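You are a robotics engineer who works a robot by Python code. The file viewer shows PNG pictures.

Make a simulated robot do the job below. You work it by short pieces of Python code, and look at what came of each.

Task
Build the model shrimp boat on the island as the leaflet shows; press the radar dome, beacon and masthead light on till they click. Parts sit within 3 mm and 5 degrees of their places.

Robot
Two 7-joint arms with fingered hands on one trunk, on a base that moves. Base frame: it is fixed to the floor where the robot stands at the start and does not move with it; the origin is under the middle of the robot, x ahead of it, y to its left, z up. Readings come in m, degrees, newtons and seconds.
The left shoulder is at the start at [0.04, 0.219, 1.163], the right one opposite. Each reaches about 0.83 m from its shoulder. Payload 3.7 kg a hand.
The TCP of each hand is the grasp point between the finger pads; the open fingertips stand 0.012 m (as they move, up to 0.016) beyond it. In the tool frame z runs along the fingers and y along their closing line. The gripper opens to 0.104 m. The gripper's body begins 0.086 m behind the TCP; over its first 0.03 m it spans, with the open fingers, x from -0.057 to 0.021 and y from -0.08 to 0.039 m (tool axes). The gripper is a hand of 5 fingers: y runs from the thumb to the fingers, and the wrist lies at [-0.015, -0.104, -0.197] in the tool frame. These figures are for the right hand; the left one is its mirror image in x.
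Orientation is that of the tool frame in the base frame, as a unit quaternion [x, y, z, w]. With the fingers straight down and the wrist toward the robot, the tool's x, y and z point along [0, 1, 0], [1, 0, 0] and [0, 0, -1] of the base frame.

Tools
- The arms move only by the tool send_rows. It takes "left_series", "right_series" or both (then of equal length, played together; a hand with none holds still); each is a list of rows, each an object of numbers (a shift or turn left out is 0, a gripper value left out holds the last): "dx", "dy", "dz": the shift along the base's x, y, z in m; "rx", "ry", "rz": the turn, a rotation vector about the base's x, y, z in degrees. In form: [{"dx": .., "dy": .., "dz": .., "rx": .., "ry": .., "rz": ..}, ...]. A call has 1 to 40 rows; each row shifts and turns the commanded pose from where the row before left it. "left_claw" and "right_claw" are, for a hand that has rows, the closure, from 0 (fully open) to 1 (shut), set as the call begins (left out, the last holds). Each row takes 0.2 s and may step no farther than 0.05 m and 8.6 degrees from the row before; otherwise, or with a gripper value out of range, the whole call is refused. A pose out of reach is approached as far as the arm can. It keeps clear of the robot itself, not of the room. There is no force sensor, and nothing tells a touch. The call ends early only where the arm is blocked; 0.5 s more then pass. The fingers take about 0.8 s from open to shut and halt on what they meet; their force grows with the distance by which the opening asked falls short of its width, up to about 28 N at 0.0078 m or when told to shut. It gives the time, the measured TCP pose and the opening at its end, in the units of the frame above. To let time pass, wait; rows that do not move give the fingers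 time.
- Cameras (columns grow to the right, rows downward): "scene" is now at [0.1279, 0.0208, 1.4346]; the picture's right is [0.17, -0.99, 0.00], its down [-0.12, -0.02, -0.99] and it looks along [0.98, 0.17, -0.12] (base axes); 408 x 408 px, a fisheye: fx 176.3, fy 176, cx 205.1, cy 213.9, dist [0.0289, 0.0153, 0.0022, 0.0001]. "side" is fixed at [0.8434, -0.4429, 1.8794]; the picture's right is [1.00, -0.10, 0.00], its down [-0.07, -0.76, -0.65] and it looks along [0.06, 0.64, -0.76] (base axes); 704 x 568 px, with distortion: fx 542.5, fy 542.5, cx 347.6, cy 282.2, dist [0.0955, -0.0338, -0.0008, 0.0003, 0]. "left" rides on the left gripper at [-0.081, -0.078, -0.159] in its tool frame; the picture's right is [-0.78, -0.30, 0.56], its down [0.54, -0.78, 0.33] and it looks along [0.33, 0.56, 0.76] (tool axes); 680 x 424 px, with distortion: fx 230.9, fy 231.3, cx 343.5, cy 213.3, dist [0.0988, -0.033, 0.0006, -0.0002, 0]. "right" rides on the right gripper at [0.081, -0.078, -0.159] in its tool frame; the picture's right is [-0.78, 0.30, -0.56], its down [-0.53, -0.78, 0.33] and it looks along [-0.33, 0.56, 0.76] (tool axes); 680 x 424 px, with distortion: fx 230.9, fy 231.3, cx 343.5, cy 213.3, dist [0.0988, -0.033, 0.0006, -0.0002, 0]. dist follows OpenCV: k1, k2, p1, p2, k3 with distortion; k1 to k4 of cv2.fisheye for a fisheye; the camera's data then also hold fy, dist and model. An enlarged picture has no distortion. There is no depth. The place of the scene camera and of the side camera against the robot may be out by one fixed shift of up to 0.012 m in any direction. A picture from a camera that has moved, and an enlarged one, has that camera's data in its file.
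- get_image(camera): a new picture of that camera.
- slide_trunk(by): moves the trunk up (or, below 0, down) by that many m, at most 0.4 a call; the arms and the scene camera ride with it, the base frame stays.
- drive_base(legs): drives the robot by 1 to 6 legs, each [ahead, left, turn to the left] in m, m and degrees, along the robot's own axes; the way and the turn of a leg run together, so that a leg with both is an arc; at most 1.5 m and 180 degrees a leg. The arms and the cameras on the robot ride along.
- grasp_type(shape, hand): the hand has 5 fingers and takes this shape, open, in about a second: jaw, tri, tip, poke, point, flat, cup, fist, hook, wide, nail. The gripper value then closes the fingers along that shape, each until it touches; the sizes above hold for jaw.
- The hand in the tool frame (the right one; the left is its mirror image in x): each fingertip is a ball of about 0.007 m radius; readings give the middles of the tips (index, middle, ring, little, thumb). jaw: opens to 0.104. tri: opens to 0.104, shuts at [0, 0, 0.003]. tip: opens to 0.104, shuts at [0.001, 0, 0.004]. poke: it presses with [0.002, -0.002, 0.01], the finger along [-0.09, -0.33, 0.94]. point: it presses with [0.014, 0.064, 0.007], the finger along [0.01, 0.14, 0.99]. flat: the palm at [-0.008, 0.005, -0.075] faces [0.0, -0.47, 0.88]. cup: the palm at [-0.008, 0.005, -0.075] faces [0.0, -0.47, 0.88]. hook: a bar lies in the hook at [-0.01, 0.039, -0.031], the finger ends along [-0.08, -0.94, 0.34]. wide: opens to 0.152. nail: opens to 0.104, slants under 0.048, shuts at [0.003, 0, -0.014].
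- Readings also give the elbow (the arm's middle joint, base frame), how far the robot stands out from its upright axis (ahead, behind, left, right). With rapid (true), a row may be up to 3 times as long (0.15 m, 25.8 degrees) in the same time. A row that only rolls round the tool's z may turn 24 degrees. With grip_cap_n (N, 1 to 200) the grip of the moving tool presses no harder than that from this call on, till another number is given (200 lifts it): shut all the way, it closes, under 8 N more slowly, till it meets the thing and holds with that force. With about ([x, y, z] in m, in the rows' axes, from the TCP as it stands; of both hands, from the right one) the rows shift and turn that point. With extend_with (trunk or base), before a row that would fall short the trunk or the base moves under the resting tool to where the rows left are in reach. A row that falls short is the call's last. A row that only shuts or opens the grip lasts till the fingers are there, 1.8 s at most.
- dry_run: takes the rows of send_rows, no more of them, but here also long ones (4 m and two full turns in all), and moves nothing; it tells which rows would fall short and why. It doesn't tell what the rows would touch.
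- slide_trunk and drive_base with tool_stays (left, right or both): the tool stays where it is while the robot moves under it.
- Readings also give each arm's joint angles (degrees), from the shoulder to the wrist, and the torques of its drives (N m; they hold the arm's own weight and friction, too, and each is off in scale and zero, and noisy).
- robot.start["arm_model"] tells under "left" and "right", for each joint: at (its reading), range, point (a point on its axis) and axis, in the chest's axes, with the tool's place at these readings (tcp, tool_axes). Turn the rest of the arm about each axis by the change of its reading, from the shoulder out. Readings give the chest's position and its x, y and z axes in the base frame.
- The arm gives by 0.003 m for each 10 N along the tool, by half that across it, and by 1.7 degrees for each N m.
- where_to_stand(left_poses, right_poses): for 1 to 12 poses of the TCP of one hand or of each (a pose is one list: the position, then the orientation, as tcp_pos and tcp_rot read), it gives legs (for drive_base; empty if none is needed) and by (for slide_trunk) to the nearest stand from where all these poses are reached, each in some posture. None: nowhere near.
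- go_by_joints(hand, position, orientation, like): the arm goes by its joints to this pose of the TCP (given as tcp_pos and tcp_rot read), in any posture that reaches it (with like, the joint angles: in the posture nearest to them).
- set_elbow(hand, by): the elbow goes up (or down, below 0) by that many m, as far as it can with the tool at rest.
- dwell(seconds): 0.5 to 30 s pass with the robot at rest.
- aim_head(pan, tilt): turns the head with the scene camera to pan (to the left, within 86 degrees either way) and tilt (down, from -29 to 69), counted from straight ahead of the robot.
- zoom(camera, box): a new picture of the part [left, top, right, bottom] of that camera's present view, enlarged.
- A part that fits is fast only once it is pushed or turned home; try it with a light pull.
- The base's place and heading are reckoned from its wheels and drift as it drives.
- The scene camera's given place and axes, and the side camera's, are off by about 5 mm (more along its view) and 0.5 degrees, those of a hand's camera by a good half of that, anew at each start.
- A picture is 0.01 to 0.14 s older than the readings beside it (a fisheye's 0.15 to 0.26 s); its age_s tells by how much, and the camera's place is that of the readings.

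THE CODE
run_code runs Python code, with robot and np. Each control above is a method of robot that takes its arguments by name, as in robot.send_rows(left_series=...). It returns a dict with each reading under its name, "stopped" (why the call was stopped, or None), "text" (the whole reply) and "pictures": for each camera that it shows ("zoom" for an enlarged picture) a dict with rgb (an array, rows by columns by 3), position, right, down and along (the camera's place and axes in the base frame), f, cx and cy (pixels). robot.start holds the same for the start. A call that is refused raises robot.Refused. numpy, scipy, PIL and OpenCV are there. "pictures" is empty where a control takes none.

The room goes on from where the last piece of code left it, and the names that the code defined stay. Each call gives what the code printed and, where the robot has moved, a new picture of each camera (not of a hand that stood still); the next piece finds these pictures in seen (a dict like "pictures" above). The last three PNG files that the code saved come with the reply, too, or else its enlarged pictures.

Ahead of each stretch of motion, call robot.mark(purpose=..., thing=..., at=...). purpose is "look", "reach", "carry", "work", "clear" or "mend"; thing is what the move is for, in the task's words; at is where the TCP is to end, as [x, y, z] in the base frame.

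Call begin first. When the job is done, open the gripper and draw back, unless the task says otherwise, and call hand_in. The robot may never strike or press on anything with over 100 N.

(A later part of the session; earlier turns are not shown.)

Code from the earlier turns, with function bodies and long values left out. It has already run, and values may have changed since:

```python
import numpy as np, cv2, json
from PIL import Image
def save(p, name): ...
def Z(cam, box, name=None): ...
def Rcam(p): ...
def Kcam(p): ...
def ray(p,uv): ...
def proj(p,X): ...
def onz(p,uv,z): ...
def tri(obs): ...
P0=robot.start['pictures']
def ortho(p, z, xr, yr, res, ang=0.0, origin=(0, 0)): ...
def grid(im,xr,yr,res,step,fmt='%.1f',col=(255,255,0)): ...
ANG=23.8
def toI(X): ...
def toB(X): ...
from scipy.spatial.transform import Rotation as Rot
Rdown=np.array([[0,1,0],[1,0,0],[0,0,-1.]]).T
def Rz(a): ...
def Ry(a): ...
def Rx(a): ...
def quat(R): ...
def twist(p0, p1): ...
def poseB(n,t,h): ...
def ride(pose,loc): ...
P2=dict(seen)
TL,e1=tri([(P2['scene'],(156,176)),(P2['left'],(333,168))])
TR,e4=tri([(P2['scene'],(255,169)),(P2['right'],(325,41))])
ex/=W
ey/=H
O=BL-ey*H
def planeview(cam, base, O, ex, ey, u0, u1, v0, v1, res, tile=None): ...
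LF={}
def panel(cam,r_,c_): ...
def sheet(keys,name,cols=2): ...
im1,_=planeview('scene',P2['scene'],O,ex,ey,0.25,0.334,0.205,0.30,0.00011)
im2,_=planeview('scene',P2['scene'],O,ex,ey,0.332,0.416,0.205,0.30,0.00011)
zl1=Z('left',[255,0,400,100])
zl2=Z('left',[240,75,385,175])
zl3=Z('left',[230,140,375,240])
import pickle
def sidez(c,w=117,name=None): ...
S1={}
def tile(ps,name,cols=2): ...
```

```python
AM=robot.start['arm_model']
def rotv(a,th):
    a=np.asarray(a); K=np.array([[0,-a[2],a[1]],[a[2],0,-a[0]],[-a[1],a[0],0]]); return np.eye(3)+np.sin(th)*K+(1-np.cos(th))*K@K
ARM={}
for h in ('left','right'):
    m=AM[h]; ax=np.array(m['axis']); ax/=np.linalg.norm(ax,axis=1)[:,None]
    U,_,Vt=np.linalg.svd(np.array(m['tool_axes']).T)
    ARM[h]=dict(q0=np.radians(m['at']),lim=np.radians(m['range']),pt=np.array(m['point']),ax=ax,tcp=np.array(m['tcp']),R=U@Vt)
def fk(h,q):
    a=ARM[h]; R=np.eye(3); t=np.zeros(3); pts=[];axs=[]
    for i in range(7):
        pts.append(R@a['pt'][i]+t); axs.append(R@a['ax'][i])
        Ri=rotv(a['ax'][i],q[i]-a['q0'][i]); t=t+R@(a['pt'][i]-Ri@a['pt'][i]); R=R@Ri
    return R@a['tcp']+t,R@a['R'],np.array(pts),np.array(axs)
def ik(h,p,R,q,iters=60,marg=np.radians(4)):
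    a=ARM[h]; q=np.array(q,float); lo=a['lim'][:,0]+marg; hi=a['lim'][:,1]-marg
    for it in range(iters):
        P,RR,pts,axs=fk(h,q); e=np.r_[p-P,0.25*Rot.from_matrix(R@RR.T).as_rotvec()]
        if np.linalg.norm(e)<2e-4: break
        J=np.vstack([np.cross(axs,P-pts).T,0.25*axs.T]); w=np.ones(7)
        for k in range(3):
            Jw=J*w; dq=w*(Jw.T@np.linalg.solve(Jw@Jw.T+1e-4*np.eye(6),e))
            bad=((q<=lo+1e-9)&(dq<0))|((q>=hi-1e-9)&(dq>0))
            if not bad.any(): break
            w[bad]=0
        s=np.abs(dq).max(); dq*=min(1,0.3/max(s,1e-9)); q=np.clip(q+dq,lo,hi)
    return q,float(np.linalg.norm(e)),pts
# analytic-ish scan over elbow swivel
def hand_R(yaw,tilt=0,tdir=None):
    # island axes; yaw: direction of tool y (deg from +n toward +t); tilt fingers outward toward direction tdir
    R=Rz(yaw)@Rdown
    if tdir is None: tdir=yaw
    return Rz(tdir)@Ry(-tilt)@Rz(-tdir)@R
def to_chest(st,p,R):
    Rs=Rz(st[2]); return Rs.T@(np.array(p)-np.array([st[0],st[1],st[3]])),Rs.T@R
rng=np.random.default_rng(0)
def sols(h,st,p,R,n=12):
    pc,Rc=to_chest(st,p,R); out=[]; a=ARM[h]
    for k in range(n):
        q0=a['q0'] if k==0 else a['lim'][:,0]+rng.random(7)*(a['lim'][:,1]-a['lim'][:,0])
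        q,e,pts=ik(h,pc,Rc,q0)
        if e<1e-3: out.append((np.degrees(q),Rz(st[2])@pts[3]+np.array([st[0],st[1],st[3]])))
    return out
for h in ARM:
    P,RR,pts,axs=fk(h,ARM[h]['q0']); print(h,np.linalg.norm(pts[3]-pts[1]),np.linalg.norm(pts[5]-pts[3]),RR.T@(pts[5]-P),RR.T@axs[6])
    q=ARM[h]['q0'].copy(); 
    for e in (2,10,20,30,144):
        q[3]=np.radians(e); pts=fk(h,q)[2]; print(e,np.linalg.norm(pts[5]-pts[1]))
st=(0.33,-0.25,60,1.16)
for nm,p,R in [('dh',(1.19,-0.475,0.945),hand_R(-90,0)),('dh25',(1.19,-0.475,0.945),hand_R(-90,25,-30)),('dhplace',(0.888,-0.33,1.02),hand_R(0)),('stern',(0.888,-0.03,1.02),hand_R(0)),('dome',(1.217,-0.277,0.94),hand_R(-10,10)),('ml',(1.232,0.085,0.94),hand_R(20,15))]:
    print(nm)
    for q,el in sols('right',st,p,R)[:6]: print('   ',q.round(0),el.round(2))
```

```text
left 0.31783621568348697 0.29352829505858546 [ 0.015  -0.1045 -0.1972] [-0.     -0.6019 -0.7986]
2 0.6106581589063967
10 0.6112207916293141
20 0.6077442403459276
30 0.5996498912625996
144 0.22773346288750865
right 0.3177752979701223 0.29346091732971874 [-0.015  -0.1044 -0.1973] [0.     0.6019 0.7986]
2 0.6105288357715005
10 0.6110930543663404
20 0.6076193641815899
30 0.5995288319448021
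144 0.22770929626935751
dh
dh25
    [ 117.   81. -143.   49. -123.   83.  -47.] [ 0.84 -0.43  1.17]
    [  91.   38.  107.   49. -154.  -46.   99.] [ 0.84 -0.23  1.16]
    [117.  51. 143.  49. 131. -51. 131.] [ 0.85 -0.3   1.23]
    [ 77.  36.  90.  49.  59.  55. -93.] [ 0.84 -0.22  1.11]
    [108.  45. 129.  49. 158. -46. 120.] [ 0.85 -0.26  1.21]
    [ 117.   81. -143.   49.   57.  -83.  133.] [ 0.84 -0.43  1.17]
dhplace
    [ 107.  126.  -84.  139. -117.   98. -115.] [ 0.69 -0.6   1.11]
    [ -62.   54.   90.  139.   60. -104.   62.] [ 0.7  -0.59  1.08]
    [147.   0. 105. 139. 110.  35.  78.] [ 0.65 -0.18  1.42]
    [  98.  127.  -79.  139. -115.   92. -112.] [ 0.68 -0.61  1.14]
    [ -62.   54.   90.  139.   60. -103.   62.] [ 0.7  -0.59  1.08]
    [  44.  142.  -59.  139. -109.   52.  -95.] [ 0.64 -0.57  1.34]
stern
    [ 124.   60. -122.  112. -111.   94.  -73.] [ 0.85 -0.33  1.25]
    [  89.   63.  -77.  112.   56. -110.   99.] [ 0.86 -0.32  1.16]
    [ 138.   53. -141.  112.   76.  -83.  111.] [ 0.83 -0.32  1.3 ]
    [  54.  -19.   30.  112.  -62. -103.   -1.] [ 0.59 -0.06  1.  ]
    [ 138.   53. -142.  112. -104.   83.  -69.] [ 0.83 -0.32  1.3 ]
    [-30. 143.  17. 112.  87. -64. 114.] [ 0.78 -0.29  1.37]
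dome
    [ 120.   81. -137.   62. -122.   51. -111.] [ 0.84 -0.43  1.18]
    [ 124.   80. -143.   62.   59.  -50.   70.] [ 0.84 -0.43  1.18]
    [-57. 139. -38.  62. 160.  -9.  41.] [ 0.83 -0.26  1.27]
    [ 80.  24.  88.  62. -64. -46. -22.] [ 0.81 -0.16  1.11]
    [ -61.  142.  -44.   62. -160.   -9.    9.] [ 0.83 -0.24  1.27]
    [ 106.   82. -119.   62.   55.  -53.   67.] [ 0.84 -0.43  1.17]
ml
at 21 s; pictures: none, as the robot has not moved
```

```python
print('side ray leaflet top corners',toI(onz(P2['side'],(527,125),1.205)),toI(onz(P2['side'],(687,254),1.205)))
print('robot cams',toI(TR),toI(TL))
print('green',toI(onz(S1['wh'],(301,440),0.93)),toI(onz(zl1,(410,238),0.93)))
print('crosstree hole',toI(onz(S1['wh'],(528,434),0.931)),toI(onz(zl1,(471,258),0.931)))
print('wr hole',toI(onz(S1['wr'],(306,204),0.928)),toI(onz(zl2,(493,97),0.928)))
print('basket',toI(onz(S1['door'],(379,326),0.955)),toI(onz(zl3,(438,129),0.955)))
print('island corner',toI(onz(P2['left'],(514,363),0.92)), toI(onz(P2['scene'],(126,295),0.92)))
r=robot.dry_run(left_series=[dict(dx=0.0,dz=0.05)]); print(r['text']); print(r.keys())
```

```text
side ray leaflet top corners [ 1.4141 -0.0542  1.205 ] [ 1.3896 -0.4686  1.205 ]
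robot cams [ 1.5148 -0.0461  1.2033] [ 1.461  -0.4427  1.2121]
green [1.0133 0.1107 0.93  ] [1.073  0.1635 0.93  ]
crosstree hole [1.0957 0.0673 0.931 ] [1.151  0.1126 0.931 ]
wr hole [ 1.1133 -0.0774  0.928 ] [ 1.1591 -0.0313  0.928 ]
basket [ 1.1455 -0.3547  0.955 ] [ 1.1883 -0.3112  0.955 ]
island corner [ 1.6565 -0.627   0.92  ] [ 1.6524 -0.6381  0.92  ]
every row is in reach
left fingertips at the last pose, as now bent (base frame): [[1.594, 0.146, 1.299], [1.586, 0.132, 1.298], [1.577, 0.117, 1.302], [1.573, 0.102, 1.321], [1.696, 0.089, 1.301]]
dict_keys(['stopped', 'text', 'every row is in reach', 'left fingertips at the last pose, as now bent (base frame)', 'pictures'])
at 21 s; pictures: scene, side
```

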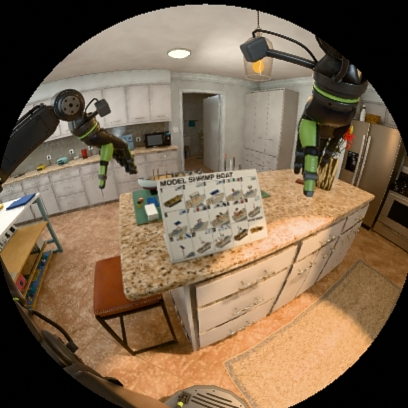

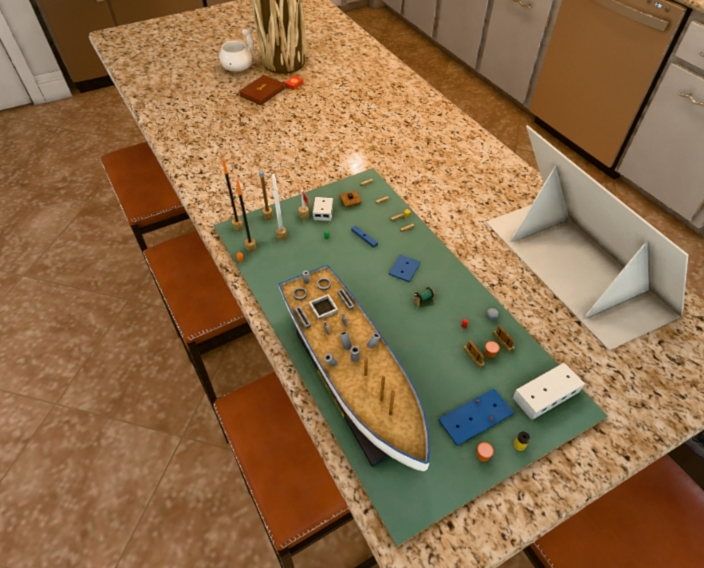

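```python
A=(2.13,-0.625,132.7); B=(1.88,-1.31,180)
leg=twist(A,B); print(leg)
robot.mark(purpose='reach',thing='deckhouse',at=ride(poseB(*B),[0.425,0.416,1.25]))
r=robot.drive_base(legs=[leg]); print(r['stopped'],toI(r['robot x, y, heading'][:2]),r['robot x, y, heading'][2]-ANG)
```

```text
[-0.04710991878069465, 0.7488401184456811, 47.30000000000001]
None [ 1.8433 -1.3078] -184.9
at 26 s; pictures: scene, right, left, side
```

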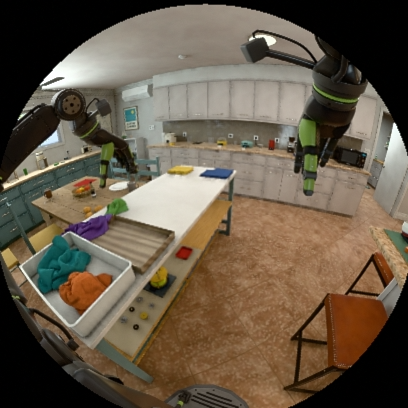

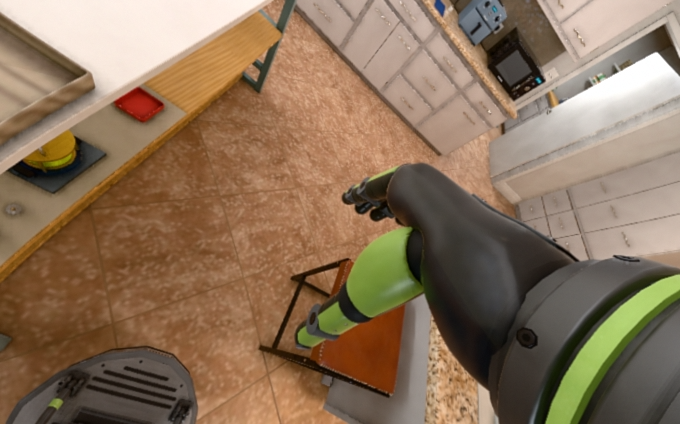

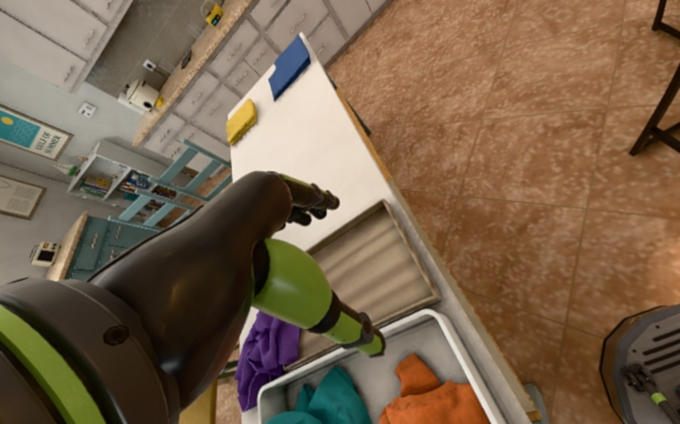

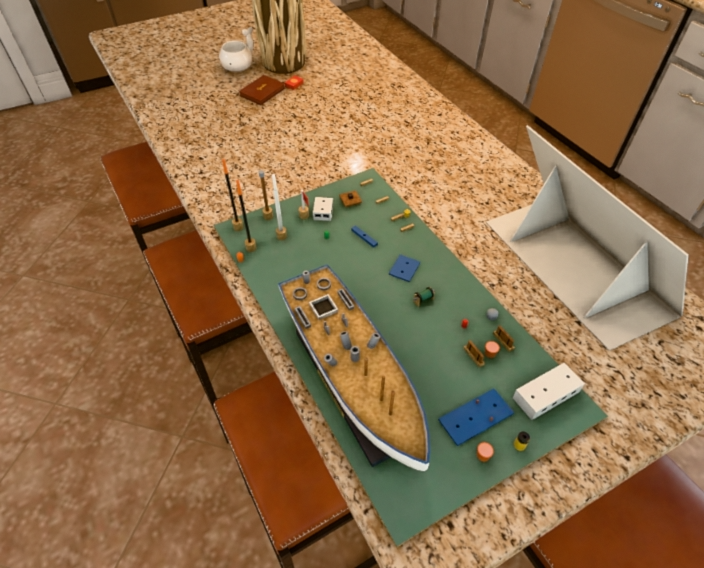

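```python
P3=dict(seen)
xr=(-1.2,2.2); yr=(-2.4,0.6)
Image.fromarray(np.hstack([grid(ortho(P3[c],0,xr,yr,0.005,ANG),xr,yr,0.005,0.2) for c in ('scene','right')])).save('a.png')
```

```text
at 26 s; pictures: a.png
```

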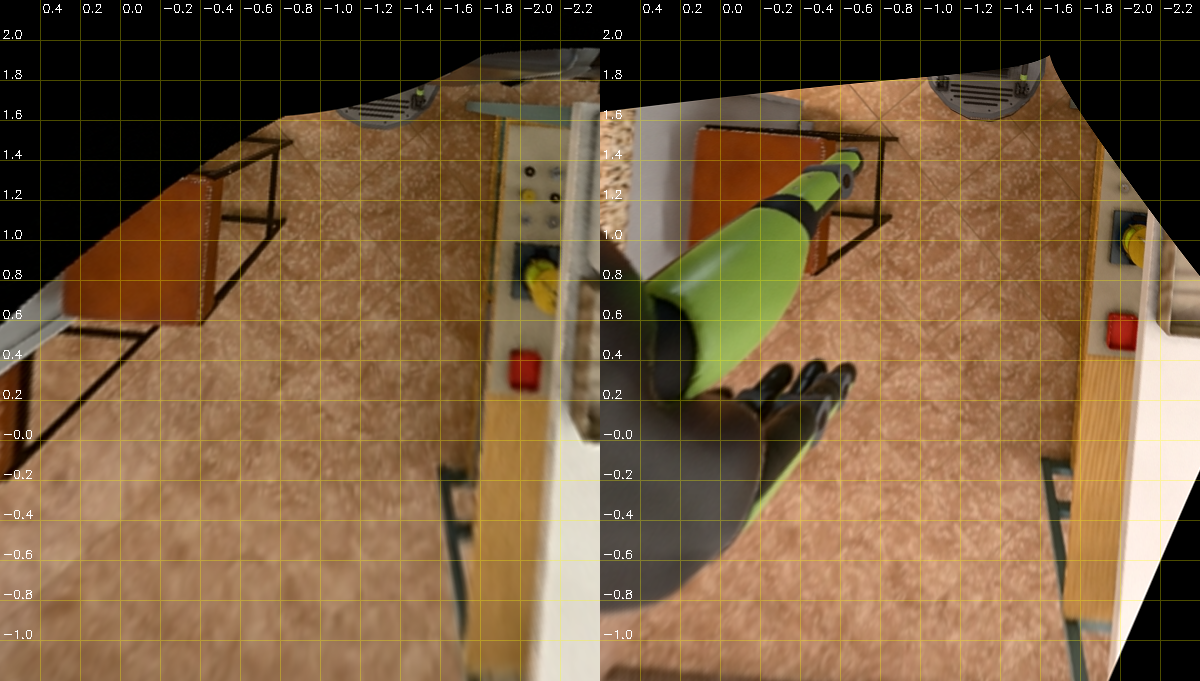

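```python
B=(1.85,-1.31,179.5); C=(0.60,-1.30,180); D=(0.15,-0.87,245); E=(0.19,-0.22,293)
legs=[twist(B,C),twist(C,D),twist(D,E)]; print(legs)
robot.mark(purpose='reach',thing='deckhouse',at=ride(poseB(*E),[0.425,0.416,1.25]))
r=robot.drive_base(legs=legs); print(r['stopped'],toI(r['robot x, y, heading'][:2]),r['robot x, y, heading'][2]-ANG)
r=robot.aim_head(pan=62,tilt=40); print(r['text'])
```

```text
[[1.2500357004759244, -0.004545782625471694, 0.5], [0.15675939208214315, -0.6381160401503725, 65.0], [-0.6700215423901632, 0.029505132221446014, 48.00000000000001]]
None [ 0.3035 -0.0469] -74.8
time_s: 42.0
left_tcp_pos: [0.8861, 0.0083, 1.2525]
left_tcp_rot: [0.943, 0.333, -0.001, 0.0]
left_gripper_width: 0.1036
left_shape: jaw
left_fingertips: [[-0.006, 0.0577, 0.0029], [0.0109, 0.0588, 0.0039], [0.0282, 0.0601, 0.0], [0.043, 0.0573, -0.0191], [0.0006, -0.059, 0.0016]]
left_joint angles: [-5.4, 116.4, 36.5, 92.1, 109.1, -80.8, 17.6]
left_joint torques: [5.5, 9.59, 4.08, -3.07, -0.1, 1.0, 0.04]
left_elbow: [0.7247, 0.3374, 1.3171]
right_tcp_pos: [0.5534, -0.2607, 1.2995]
right_tcp_rot: [0.943, 0.333, -0.001, 0.0]
right_gripper_width: 0.1034
right_shape: jaw
right_fingertips: [[0.0058, 0.0578, 0.0041], [-0.0112, 0.0596, 0.0041], [-0.0279, 0.0587, -0.0004], [-0.0431, 0.0575, -0.0192], [-0.0003, -0.0593, 0.0019]]
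right_joint angles: [139.5, 17.1, -89.3, 85.2, -78.3, 95.4, -111.3]
right_joint torques: [9.84, 0.16, 4.26, -2.24, -0.67, -0.4, 0.0]
right_elbow: [0.2192, -0.2956, 1.3998]
trunk travel left (down, up): [-0.4, 0.071]
robot x, y, heading: [0.2966, 0.0796, -51.0]
stands out: [0.502, 0.344, 0.571, 0.353]
chest position: [0.2977, 0.0787, 1.1634]
chest axes: [[0.6284, -0.7779, -0.0012], [0.7779, 0.6284, -0.0018], [0.0021, 0.0002, 1.0]]
head pan, tilt: [61.9, 40.0]
at 42 s; pictures: scene, right, left, side
```

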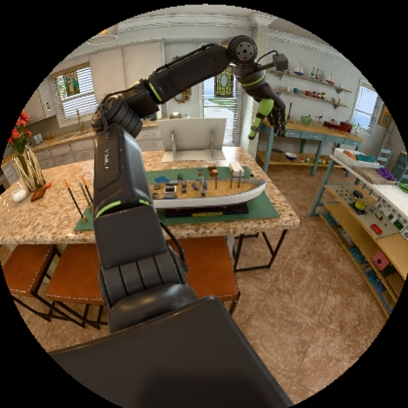

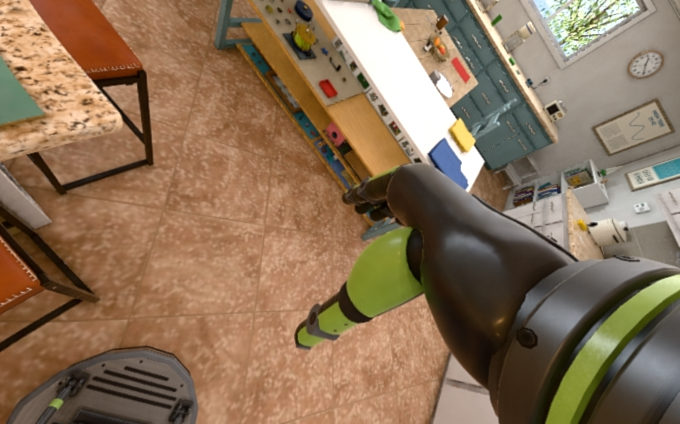

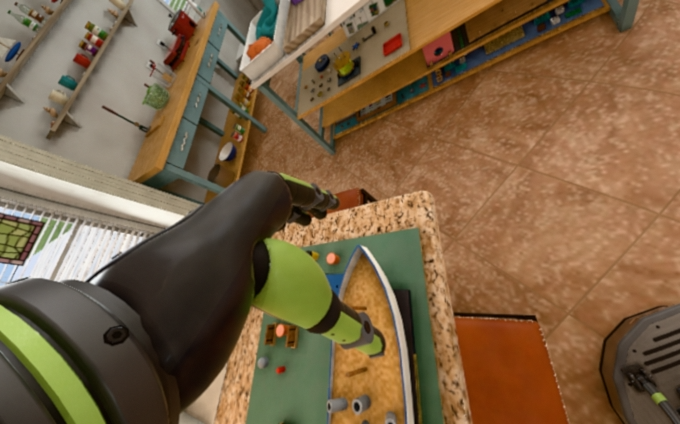

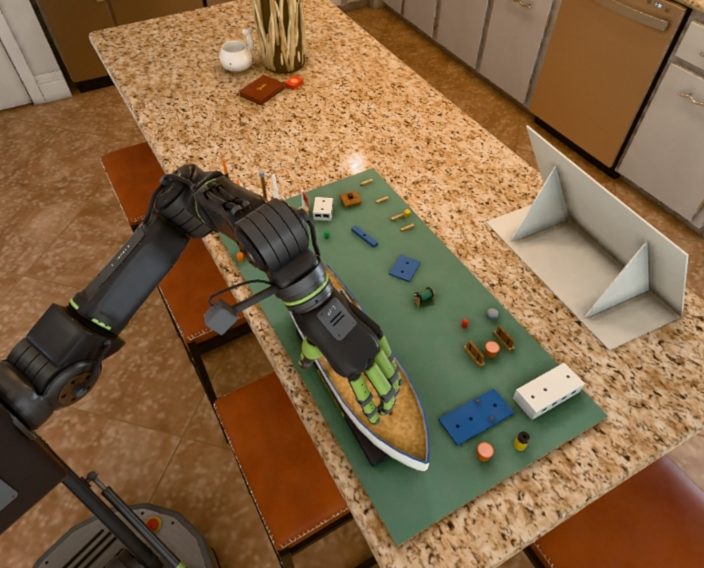

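```python
P4=dict(seen)
l4=Z('left',[235,215,455,424]); s4=Z('scene',[150,150,300,250]); r4=Z('right',[0,20,220,360])
tile([l4,s4,r4],'a.png',3)
```

```text
at 42 s; pictures: none, as the robot has not moved
```

```python
import os; print(os.getcwd(),Image.open('a.png').size)
save(l4,'a.png'); save(s4,'b.png'); save(r4,'c.png')
```

```text
/workdir/runs/start0 (2040, 423)
at 42 s; pictures: a.png, b.png, c.png
```

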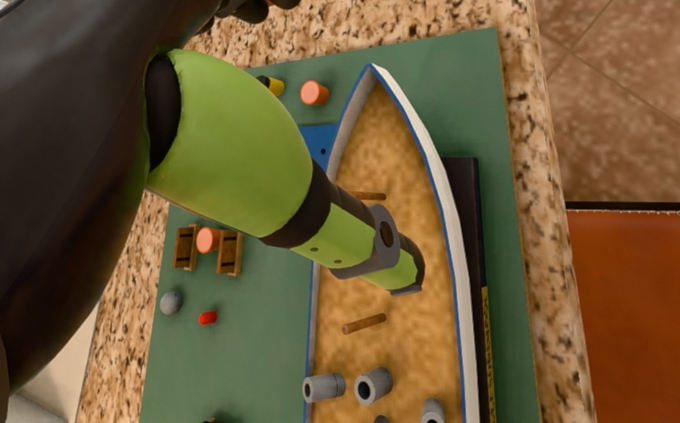

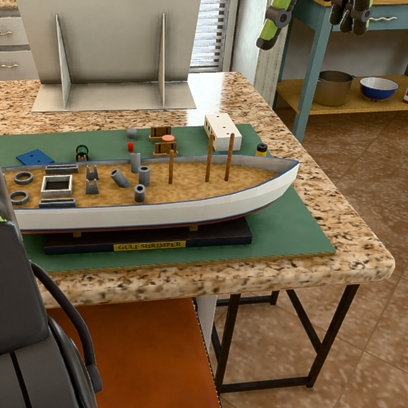

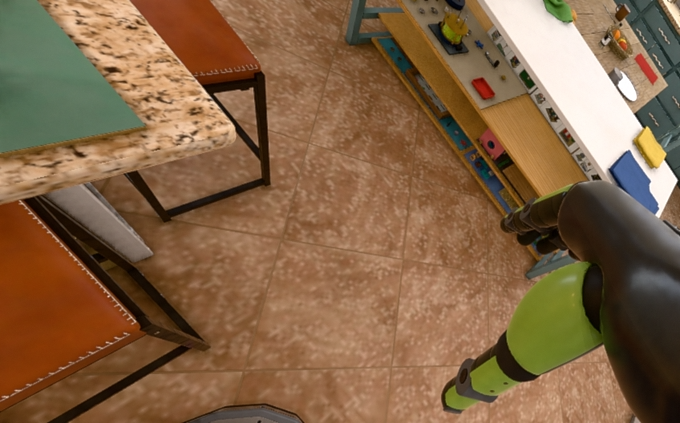

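```python
from scipy.optimize import least_squares
CAL={c:np.zeros(6) for c in ('side','scene','left','right')}   # rot (cam axes, rad), shift (cam axes, m)
ST={'w':np.array([0,0,-np.radians(ANG)])}
def tag(p,cam,st): p['cam']=cam; p['st']=('w' if cam=='side' else st); return p
def Wp(p,CALx=None,STx=None):
    c=(CALx or CAL)[p['cam']]; s=(STx or ST)[p['st']]
    Rc=Rcam(p).T; U,_,Vt=np.linalg.svd(Rc); Rc=U@Vt
    pos=p['position']+Rc@c[3:]; Rc=Rc@Rot.from_rotvec(c[:3]).as_matrix()
    Rs=Rz(np.degrees(s[2])); pos=Rs@pos+np.array([s[0],s[1],0]); Rc=Rs@Rc
    q=dict(p); q.update(position=pos,right=Rc[:,0],down=Rc[:,1],along=Rc[:,2]); return q
for k in S1: tag(S1[k],'side','w')
for c in P0: tag(P0[c],c,'w')
tag(l4,'left','s4'); tag(s4,'scene','s4'); tag(r4,'right','s4')
for c in P4: tag(P4[c],c,'s4')
obs={'mat1':[(P0['side'],(401,545)),(l4,(495,28)),(s4,(336,253)),(r4,(145,126))],
 'bA':[(S1['roof'],(353,432)),(l4,(311,93))],
 'bB':[(S1['door'],(379,326)),(l4,(205,239)),(s4,(168,138))],
 'mast':[(S1['mid'],(353,224)),(l4,(365,391)),(s4,(144,168))],
 'peg1':[(S1['mid'],(421,276)),(l4,(345,329)),(s4,(171,152))],
 'red':[(S1['door'],(219,168)),(l4,(203,318)),(s4,(130,143))],
 'rh1':[(S1['roof'],(189,293)),(l4,(323,151))]}
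def res(x):
    ST['s4']=x; out=[]
    for k,o in obs.items():
        oo=[(Wp(p),uv) for p,uv in o]; X,e=tri(oo)
        for p,uv in oo:
            a,d=ray(p,uv); out+=list(np.cross(X-a,d))
    return out
s=least_squares(res,[-0.1,-0.17,-np.radians(ANG-8)]); ST['s4']=s.x; print(s.x,np.degrees(s.x[2])+ANG)
for k,o in obs.items(): X,e=tri([(Wp(p),uv) for p,uv in o]); print(k,X,np.round(e,4))
def o2w(X,st): s=ST[st]; return Rz(np.degrees(s[2]))@np.array(X,float)+np.array([s[0],s[1],0])
def w2o(X,st): s=ST[st]; return Rz(-np.degrees(s[2]))@(np.array(X,float)-np.array([s[0],s[1],0]))
rp=r['robot x, y, heading']; print('robot',o2w([rp[0],rp[1],0],'s4'),rp[2]+np.degrees(ST['s4'][2]))
print('stool foot',onz(Wp(r4),(209,347),0),'seat corner',onz(Wp(r4),(141,333),0.625),onz(Wp(P4['left']),(537,318),0.63))
xr=(-0.1,0.9); yr=(-0.7,0.3)
Image.fromarray(np.hstack([grid(ortho(Wp(P4[c]),0.25,xr,yr,0.0016),xr,yr,0.0016,0.1) for c in ('left','side')])).save('a.png')
```

```text
[-0.0861 -0.195  -0.291 ] 7.127535754580304
mat1 [ 0.788  -0.5684  0.9409] [0.0019 0.0061 0.0079 0.0035]
bA [ 0.9972 -0.5161  0.9597] [0.0018 0.0018]
bB [ 1.1332 -0.3627  0.9719] [0.0019 0.003  0.0034]
mast [ 0.866  -0.2869  1.061 ] [0.0009 0.0021 0.0027]
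peg1 [ 0.8666 -0.3251  1.0846] [0.0012 0.0025 0.0031]
red [ 1.1289 -0.2843  0.9671] [0.0028 0.0019 0.0028]
rh1 [ 0.9872 -0.4538  0.9468] [0.0019 0.0019]
robot [ 0.2209 -0.2038  0.    ] -67.67246424541969
stool foot [ 0.6425 -0.3969  0.    ] seat corner [ 0.6305 -0.3885  0.625 ] [ 0.6291 -0.4049  0.63  ]
at 42 s; pictures: a.png
```

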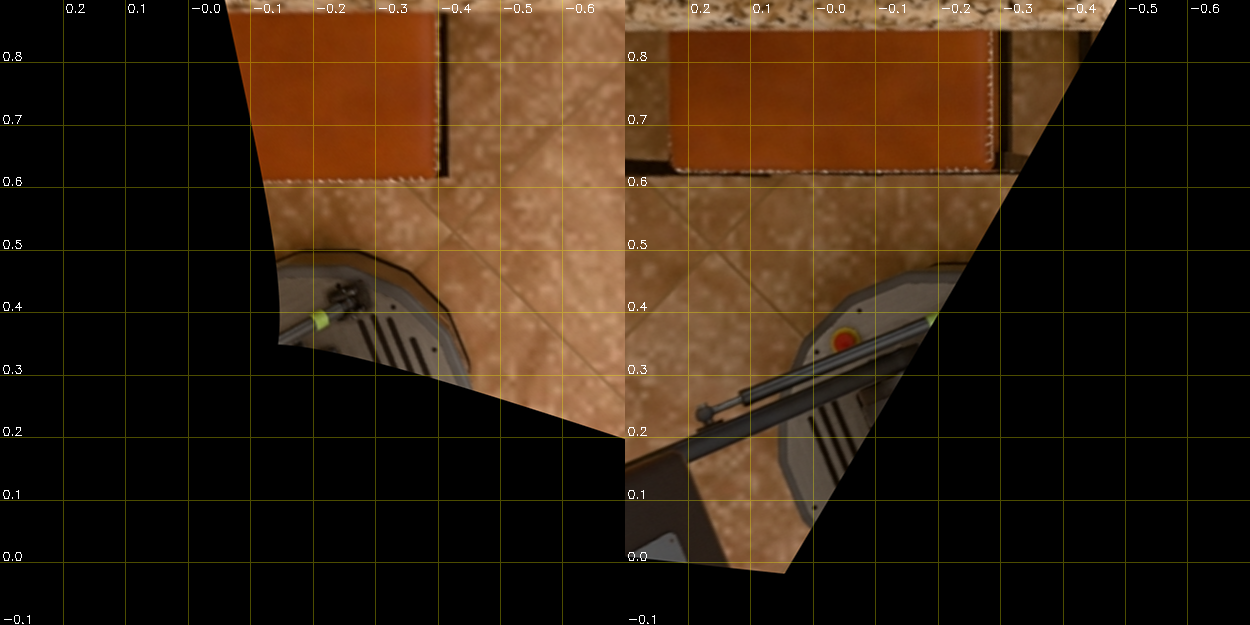

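```python
leg=twist((0.221,-0.204,-67.7),(0.336,-0.235,-55)); print(leg)
robot.mark(purpose='reach',thing='deckhouse',at=list(map(float,w2o(ride((0.336,-0.235,-55),[0.425,0.416,1.25]),'s4'))))
r=robot.drive_base(legs=[leg]); print(r['text'])
```

```text
[0.08251097507420735, 0.08623319467494109, 12.700000000000003]
time_s: 43.8
left_tcp_pos: [1.0077, 0.1479, 1.2501]
left_tcp_rot: [0.899, 0.438, -0.003, 0.0]
left_gripper_width: 0.1036
left_shape: jaw
left_fingertips: [[-0.006, 0.0577, 0.0029], [0.0109, 0.0588, 0.0039], [0.0282, 0.0601, 0.0], [0.043, 0.0573, -0.0191], [0.0006, -0.059, 0.0016]]
left_joint angles: [-5.3, 116.4, 36.5, 92.2, 109.1, -80.8, 17.8]
left_joint torques: [5.79, 9.75, 4.65, -2.66, -0.07, 0.94, 0.07]
left_elbow: [0.7798, 0.432, 1.3132]
right_tcp_pos: [0.7443, -0.1887, 1.2993]
right_tcp_rot: [0.899, 0.437, -0.002, -0.001]
right_gripper_width: 0.1037
right_shape: jaw
right_fingertips: [[0.0058, 0.0578, 0.0041], [-0.0112, 0.0596, 0.0041], [-0.0279, 0.0587, -0.0004], [-0.0431, 0.0575, -0.0192], [-0.0003, -0.0593, 0.0019]]
right_joint angles: [139.6, 17.2, -89.3, 85.4, -78.3, 95.4, -111.3]
right_joint torques: [10.36, 0.54, 4.26, -2.57, -0.62, -0.3, -0.04]
right_elbow: [0.4237, -0.299, 1.4001]
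trunk travel left (down, up): [-0.4, 0.071]
robot x, y, heading: [0.418, 0.0835, -38.1]
stands out: [0.503, 0.344, 0.573, 0.351]
chest position: [0.4191, 0.0847, 1.162]
chest axes: [[0.7858, -0.6185, -0.0019], [0.6185, 0.7858, -0.0033], [0.0035, 0.0014, 1.0]]
head pan, tilt: [61.9, 40.0]
at 44 s; pictures: scene, right, left, side
```

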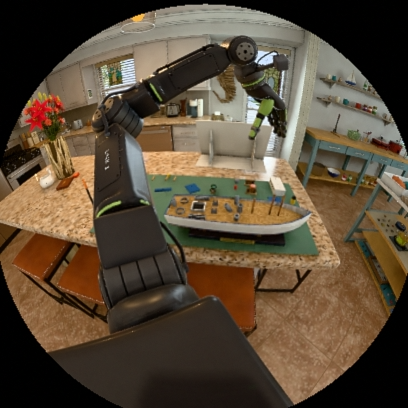

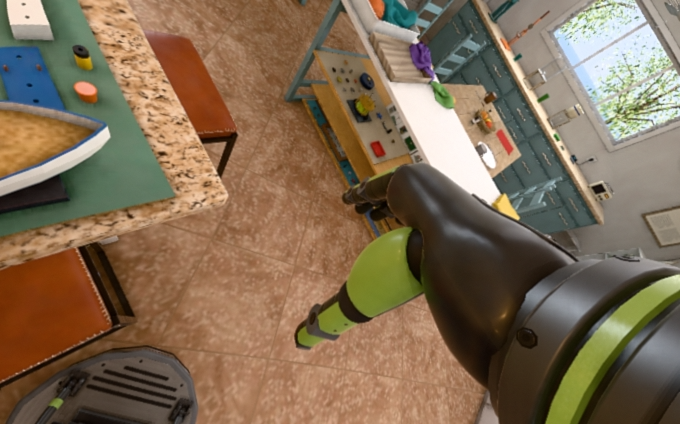

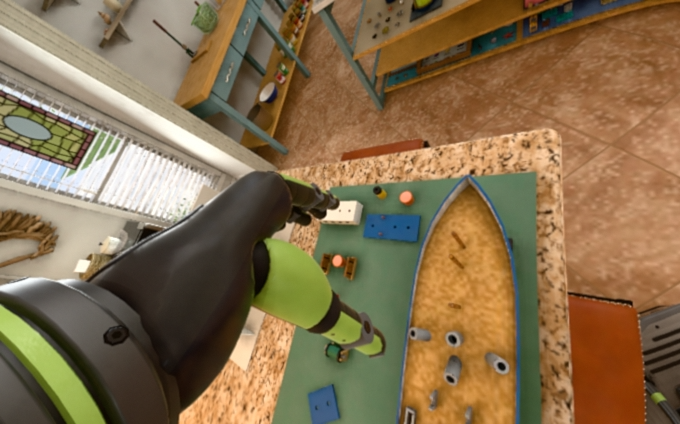

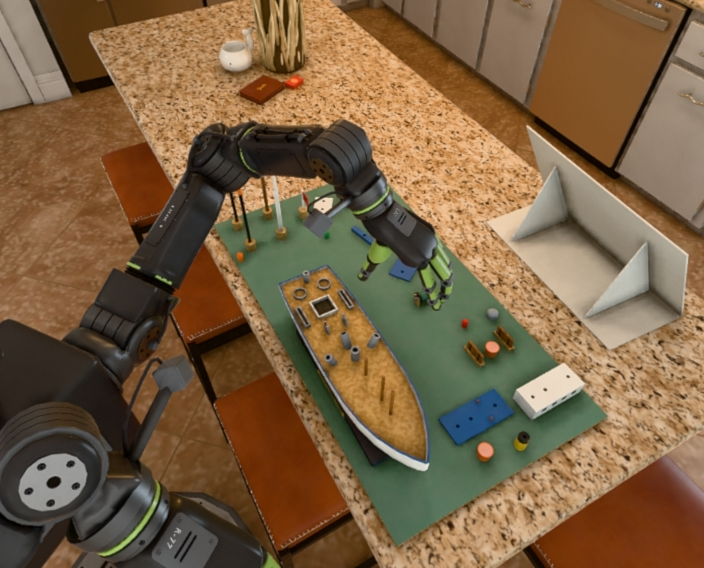

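```python
ST['A']=ST['s4'].copy(); CUR='A'
BASE={}
def upd(r=None):
    # remember the present views
    for c in ('scene','side','left','right'):
        BASE[c]=tag(robot.get_image(camera=c)['pictures'][c],c,CUR)
upd()
def grab(cam,Xw,mag=6.0):
    b=BASE[cam]; h,w=b['rgb'].shape[:2]; uv=proj(Wp(b),Xw); bw,bh=w/mag,h/mag
    u=float(np.clip(uv[0],bw/2,w-bw/2)); v=float(np.clip(uv[1],bh/2,h-bh/2))
    return tag(Z(cam,[u-bw/2,v-bh/2,u+bw/2,v+bh/2]),cam,CUR)
def inview(p,X,m=5):
    q=Wp(p); c=(np.array(X)-q['position'])@Rcam(q).T
    if c[2]<0.02: return False
    if p.get('model')=='radial' and (c[0]**2+c[1]**2)/c[2]**2>3.0: return False
    uv=proj(q,X); h,w=p['rgb'].shape[:2]; return m<uv[0]<w-m and m<uv[1]<h-m
def patch(p,X,half,res):
    return ortho(Wp(p),X[2],(X[0]-half,X[0]+half-1e-9),(X[1]-half,X[1]+half-1e-9),res)
def gray(im):
    g=cv2.cvtColor(im,cv2.COLOR_RGB2GRAY).astype(np.float32); return cv2.GaussianBlur(g,(0,0),1.0)-cv2.GaussianBlur(g,(0,0),8)
def match(pa,pb,X,half=0.018,srch=0.03,res=0.0006):
    n1=int(round(half/res)); n2=int(round((half+srch)/res))
    A=patch(pa,X,n1*res,res); B=patch(pb,X,n2*res,res)
    if (A.sum(2)==0).any(): return None
    m=cv2.matchTemplate(gray(B),gray(A),cv2.TM_CCOEFF_NORMED); _,v,_,(j,i)=cv2.minMaxLoc(m)
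    if not(0<i<m.shape[0]-1 and 0<j<m.shape[1]-1): return None
    di=0.5*(m[i-1,j]-m[i+1,j])/(m[i-1,j]-2*v+m[i+1,j]); dj=0.5*(m[i,j-1]-m[i,j+1])/(m[i,j-1]-2*v+m[i,j+1])
    Xb=np.array([X[0]-(i+di-(n2-n1))*res,X[1]-(j+dj-(n2-n1))*res,X[2]])
    return v,proj(Wp(pa),X),proj(Wp(pb),Xb),Xb-X
ZC=0.93
GP=[(0.768,t) for t in (-0.62,-0.5,-0.38,-0.26,-0.14,0.0)]+[(n,-0.615) for n in (0.87,0.98,1.09,1.2,1.32)]+[(1.3,t) for t in (-0.42,-0.28,-0.14,0.0,0.15,0.3)]+[(1.5,0.1),(1.5,-0.58),(0.85,0.42),(1.05,0.45),(0.85,0.7)]
GZ={}; GM=[]
for g in GP:
    X=np.array([g[0],g[1],ZC])
    if not inview(BASE['side'],X): continue
    GZ[g]={'side':grab('side',X)}
    for c in ('left','right','scene'):
        if inview(BASE[c],X):
            GZ[g][c]=grab(c,X); m=match(GZ[g]['side'],GZ[g][c],X)
            if m: print(g,c,round(m[0],2),m[3][:2])
```

```text
(0.768, -0.5) left 0.91 [0.0099 0.0005]
(0.768, -0.5) right 0.97 [0.0117 0.    ]
(0.768, -0.5) scene 0.92 [ 0.0116 -0.0135]
(0.768, -0.38) left 0.82 [ 0.0102 -0.0008]
(0.768, -0.38) right 0.86 [ 0.0124 -0.0011]
(0.768, -0.38) scene 0.88 [ 0.0115 -0.0123]
(0.768, -0.26) left 0.89 [ 0.0096 -0.0025]
(0.768, -0.26) scene 0.91 [ 0.012  -0.0123]
(0.768, -0.14) scene 0.9 [ 0.0118 -0.0125]
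(0.768, 0.0) scene 0.29 [-0.0258 -0.0296]
(0.87, -0.615) left 0.98 [0.0085 0.0023]
(0.87, -0.615) right 0.98 [0.0097 0.0009]
(0.87, -0.615) scene 0.97 [ 0.0123 -0.0152]
(0.98, -0.615) left 0.96 [0.0068 0.0021]
(0.98, -0.615) right 0.97 [0.0085 0.    ]
(0.98, -0.615) scene 0.9 [ 0.0127 -0.0161]
(1.09, -0.615) left 0.97 [0.0052 0.002 ]
(1.09, -0.615) right 0.98 [ 0.0072 -0.0006]
(1.09, -0.615) scene 0.98 [ 0.0143 -0.0168]
(1.2, -0.615) left 0.96 [0.0032 0.002 ]
(1.2, -0.615) right 0.97 [ 0.0058 -0.0012]
(1.2, -0.615) scene 0.96 [ 0.0151 -0.0175]
(1.32, -0.615) left 0.94 [0.0015 0.0021]
(1.32, -0.615) scene 0.92 [ 0.0155 -0.0182]
(1.3, -0.42) left 0.97 [ 0.0017 -0.0012]
(1.3, -0.42) scene 0.78 [ 0.0151 -0.0161]
(1.3, -0.28) left 0.23 [-0.0153 -0.0171]
(1.3, -0.28) scene 0.96 [ 0.0142 -0.0162]
(1.3, -0.14) left 0.97 [ 0.0021 -0.0052]
(1.3, -0.14) scene 0.96 [ 0.0141 -0.0156]
(1.3, 0.0) left 0.96 [ 0.0023 -0.0068]
(1.3, 0.0) scene 0.93 [ 0.0129 -0.0164]
(1.3, 0.15) scene 0.92 [ 0.0117 -0.0174]
(1.3, 0.3) scene 0.16 [0.0234 0.0003]
(1.5, 0.1) scene 0.9 [ 0.0132 -0.0178]
(1.05, 0.45) scene 0.35 [0.0126 0.0078]
(0.85, 0.7) scene 0.95 [ 0.0132 -0.0202]
at 44 s; pictures: 165_zoom.png, 166_zoom.png, 167_zoom.png
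```

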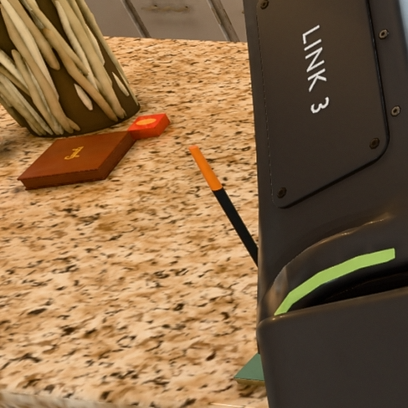

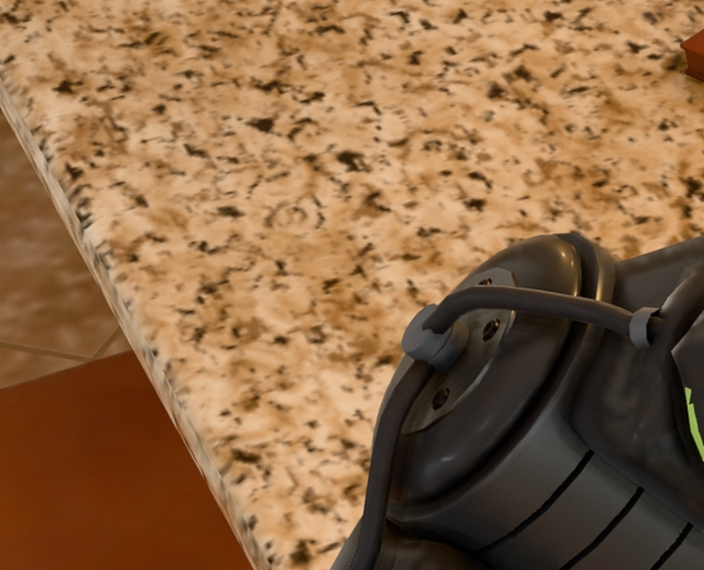

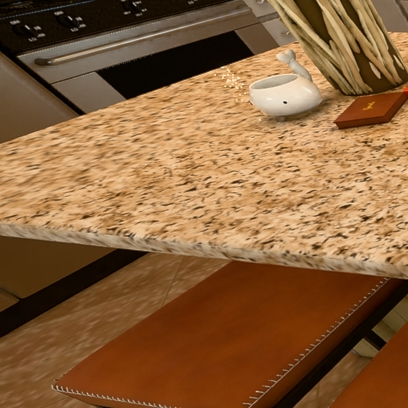

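```python
GOBS=[]  # each: list of (pic,uv); points on the counter plane
for g,d in GZ.items():
    offs=[(0,0),(0,0.03),(0,-0.03)] if g[0]<0.8 else ([(0,0),(0.03,0),(-0.03,0)] if g[1]<-0.6 else [(0,0),(0,0.03),(0.03,-0.03)])
    for o in offs:
        X=np.array([g[0]+o[0],g[1]+o[1],ZC]); ob=[]
        for c in ('left','right','scene'):
            if c in d:
                m=match(d['side'],d[c],X,half=0.012 if g[0]<0.8 else 0.018)
                if m and m[0]>0.88:
                    if not ob: ob.append((d['side'],m[1]))
                    ob.append((d[c],m[2]))
        if ob: GOBS.append(ob)
print(len(GOBS))
FOBS=[]
PRI={'side':(0.5,0.009),'scene':(0.5,0.009),'left':(0.27,0.003),'right':(0.27,0.003)}
def rays_cam(p,uv):
    q=dict(p); q.update(right=[1,0,0],down=[0,1,0],along=[0,0,1]); return ray(q,uv)[1]
def BA(cams=('side','scene','left','right'),sts=('w',),verbose=True):
    global ZC
    G=[[(p,rays_cam(p,uv)) for p,uv in ob] for ob in GOBS]; F=[[(p,rays_cam(p,uv)) for p,uv in ob] for ob in FOBS]
    def unpack(x):
        for i,c in enumerate(cams): CAL[c]=x[6*i:6*i+6].copy()
        for i,s in enumerate(sts): ST[s]=x[6*len(cams)+3*i:6*len(cams)+3*i+3].copy()
    def res(x,split=False):
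        unpack(x); zc=x[-1]; cache={}; out=[]
        def od(p,d):
            k=(p['cam'],p['st'],tuple(p['position']),tuple(p['along']))
            if k not in cache: q=Wp(p); cache[k]=(q['position'],Rcam(q).T)
            return cache[k][0],cache[k][1]@d
        for ob in G:
            P=[]
            for p,d in ob: o,dd=od(p,d); P.append((o+dd*(zc-o[2])/dd[2])[:2])
            P=np.array(P); out+=list(((P-P.mean(0))/0.0004).ravel())
        for ob in F:
            rs=[od(p,d) for p,d in ob]; A=sum(np.eye(3)-np.outer(d,d) for o,d in rs); b=sum((np.eye(3)-np.outer(d,d))@o for o,d in rs); X=np.linalg.solve(A,b)
            for o,d in rs: out+=list(np.cross(X-o,d)/0.0004)
        n=len(out)
        for c in cams: out+=list(CAL[c][:3]/np.radians(PRI[c][0]))+list(CAL[c][3:]/PRI[c][1])
        return (np.array(out[:n])*0.0004) if split else np.array(out)
    x0=np.r_[np.concatenate([CAL[c] for c in cams]),np.concatenate([ST[s] for s in sts]),ZC]
    s=least_squares(res,x0,x_scale=0.001,loss='soft_l1',f_scale=2.0); e=res(s.x,True); ZC=s.x[-1]
    if verbose:
        print('rms mm',1000*np.sqrt((e**2).mean()),'max',1000*np.abs(e).max(),'ZC',ZC)
        for c in cams: print(c,np.degrees(CAL[c][:3]),1000*CAL[c][3:])
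        for k in sts: print(k,ST[k][:2],np.degrees(ST[k][2]))
BA()
HZ={c:[grab(c,X) for X in ([0.87,-0.36,1.07],[0.87,-0.26,1.04])] for c in ('left','side','scene')}
tile(HZ['left']+HZ['side'],'a.png'); tile(HZ['scene'],'b.png')
```

```text
44
rms mm 1.35543727817243 max 18.331555047377044 ZC 0.9517724863440004
side [-0.2653 -0.1217  0.1027] [-0.0001 13.3769 17.8883]
scene [-0.1044 -0.3056  0.0096] [ 5.3764 -7.8373  9.6856]
left [ 0.1737  0.0945 -0.0927] [ 1.2866 -6.2457 -3.719 ]
right [ 0.6199  0.5831 -0.1945] [-5.7204  0.3682 -1.5308]
w [0.0193 0.0133] -23.820255155277188
at 44 s; pictures: a.png, b.png
```

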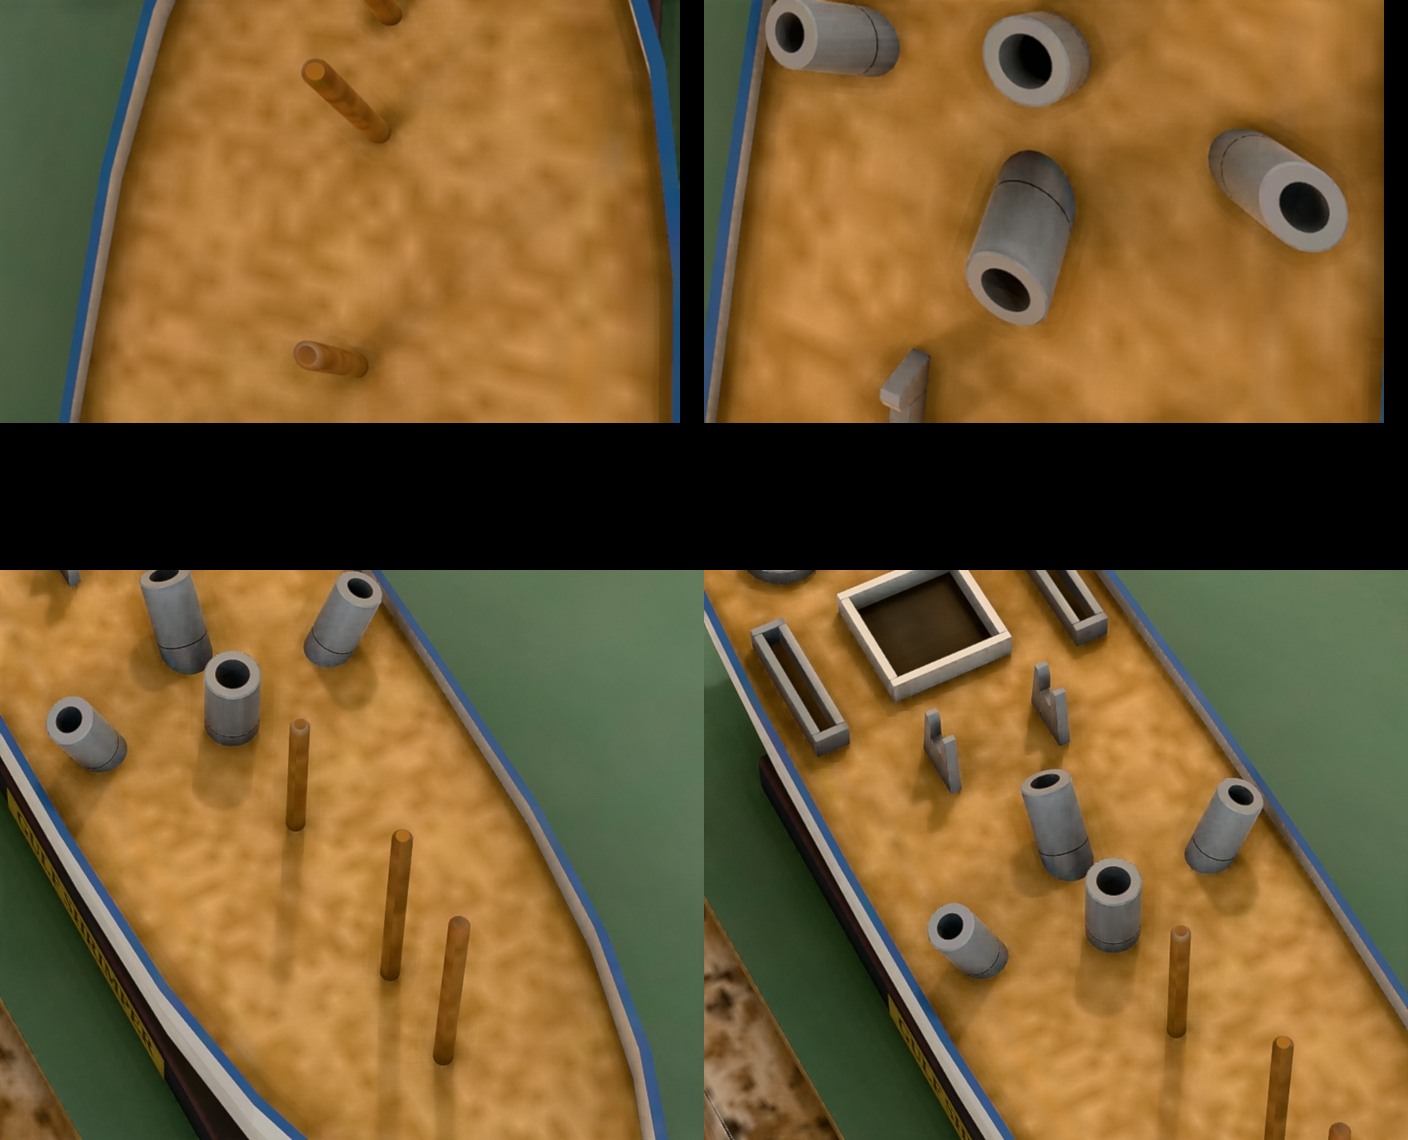

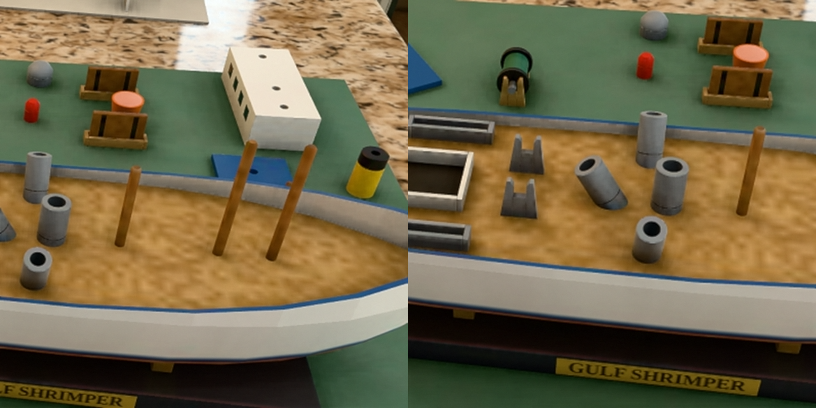

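```python
def gres(ob):
    P=np.array([onz(Wp(p),uv,ZC)[:2] for p,uv in ob]); return P.mean(0),P-P.mean(0)
bad=[]
for i,ob in enumerate(GOBS):
    m,e=gres(ob)
    if np.abs(e).max()>0.0007: print(i,m,[p['cam'] for p,_ in ob],(1000*e).round(1).tolist())
    if np.abs(e).max()>0.003: bad.append(i)
GOBS=[o for i,o in enumerate(GOBS) if i not in bad]
L,S,H=HZ['left'],HZ['side'],HZ['scene']
FOBS=[[(L[1],(321,61)),(S[1],(409,310)),(H[1],(263,167))],   # mast socket
 [(L[1],(85,34)),(S[1],(536,224)),(H[1],(244,115))],
 [(L[1],(600,206)),(S[1],(246,356)),(H[1],(243,227))],
 [(L[1],(301,289)),(S[1],(341,211)),(H[1],(180,164))],
 [(L[0],(306,354)),(S[0],(300,153)),(H[0],(136,168))],
 [(L[0],(315,71)),(S[0],(402,265)),(H[0],(251,143))]]
BA()
for ob in FOBS: X,e=tri([(Wp(p),uv) for p,uv in ob]); print(X,1000*np.array(e))
```

```text
3 [ 0.7749 -0.386 ] ['side', 'left', 'right', 'scene'] [[0.2, 0.2], [0.2, 0.3], [-0.4, -0.9], [-0.0, 0.4]]
4 [ 0.7765 -0.3512] ['side', 'left', 'right', 'scene'] [[-1.4, -6.1], [-1.3, -6.0], [3.9, 18.3], [-1.3, -6.2]]
rms mm 0.12414952037680363 max 0.34719488300938295 ZC 0.9317964490808254
side [-0.2419 -0.1229  0.1038] [-0.      6.3013  7.6345]
scene [-0.1081 -0.2314  0.0821] [-4.343   0.5106  7.0009]
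left [ 0.2283  0.1295 -0.0073] [-1.001  -0.6072 -0.2436]
right [ 0.1184  0.1242 -0.2001] [ 1.023   0.7231 -0.3605]
w [0.0171 0.0059] -23.924247458074095
[ 0.878  -0.2844  1.0501] [0.1502 0.1913 0.0925]
[ 0.9278 -0.2754  1.0479] [0.0325 0.1589 0.1804]
[ 0.8287 -0.2739  1.0497] [0.1407 0.3616 0.4481]
[ 0.8787 -0.2416  1.0475] [0.2455 0.0545 0.1953]
[ 0.8772 -0.3241  1.0782] [0.0803 0.3344 0.3008]
[ 0.8758 -0.3792  1.0997] [0.2828 0.3027 0.2291]
at 44 s; pictures: none, as the robot has not moved
```

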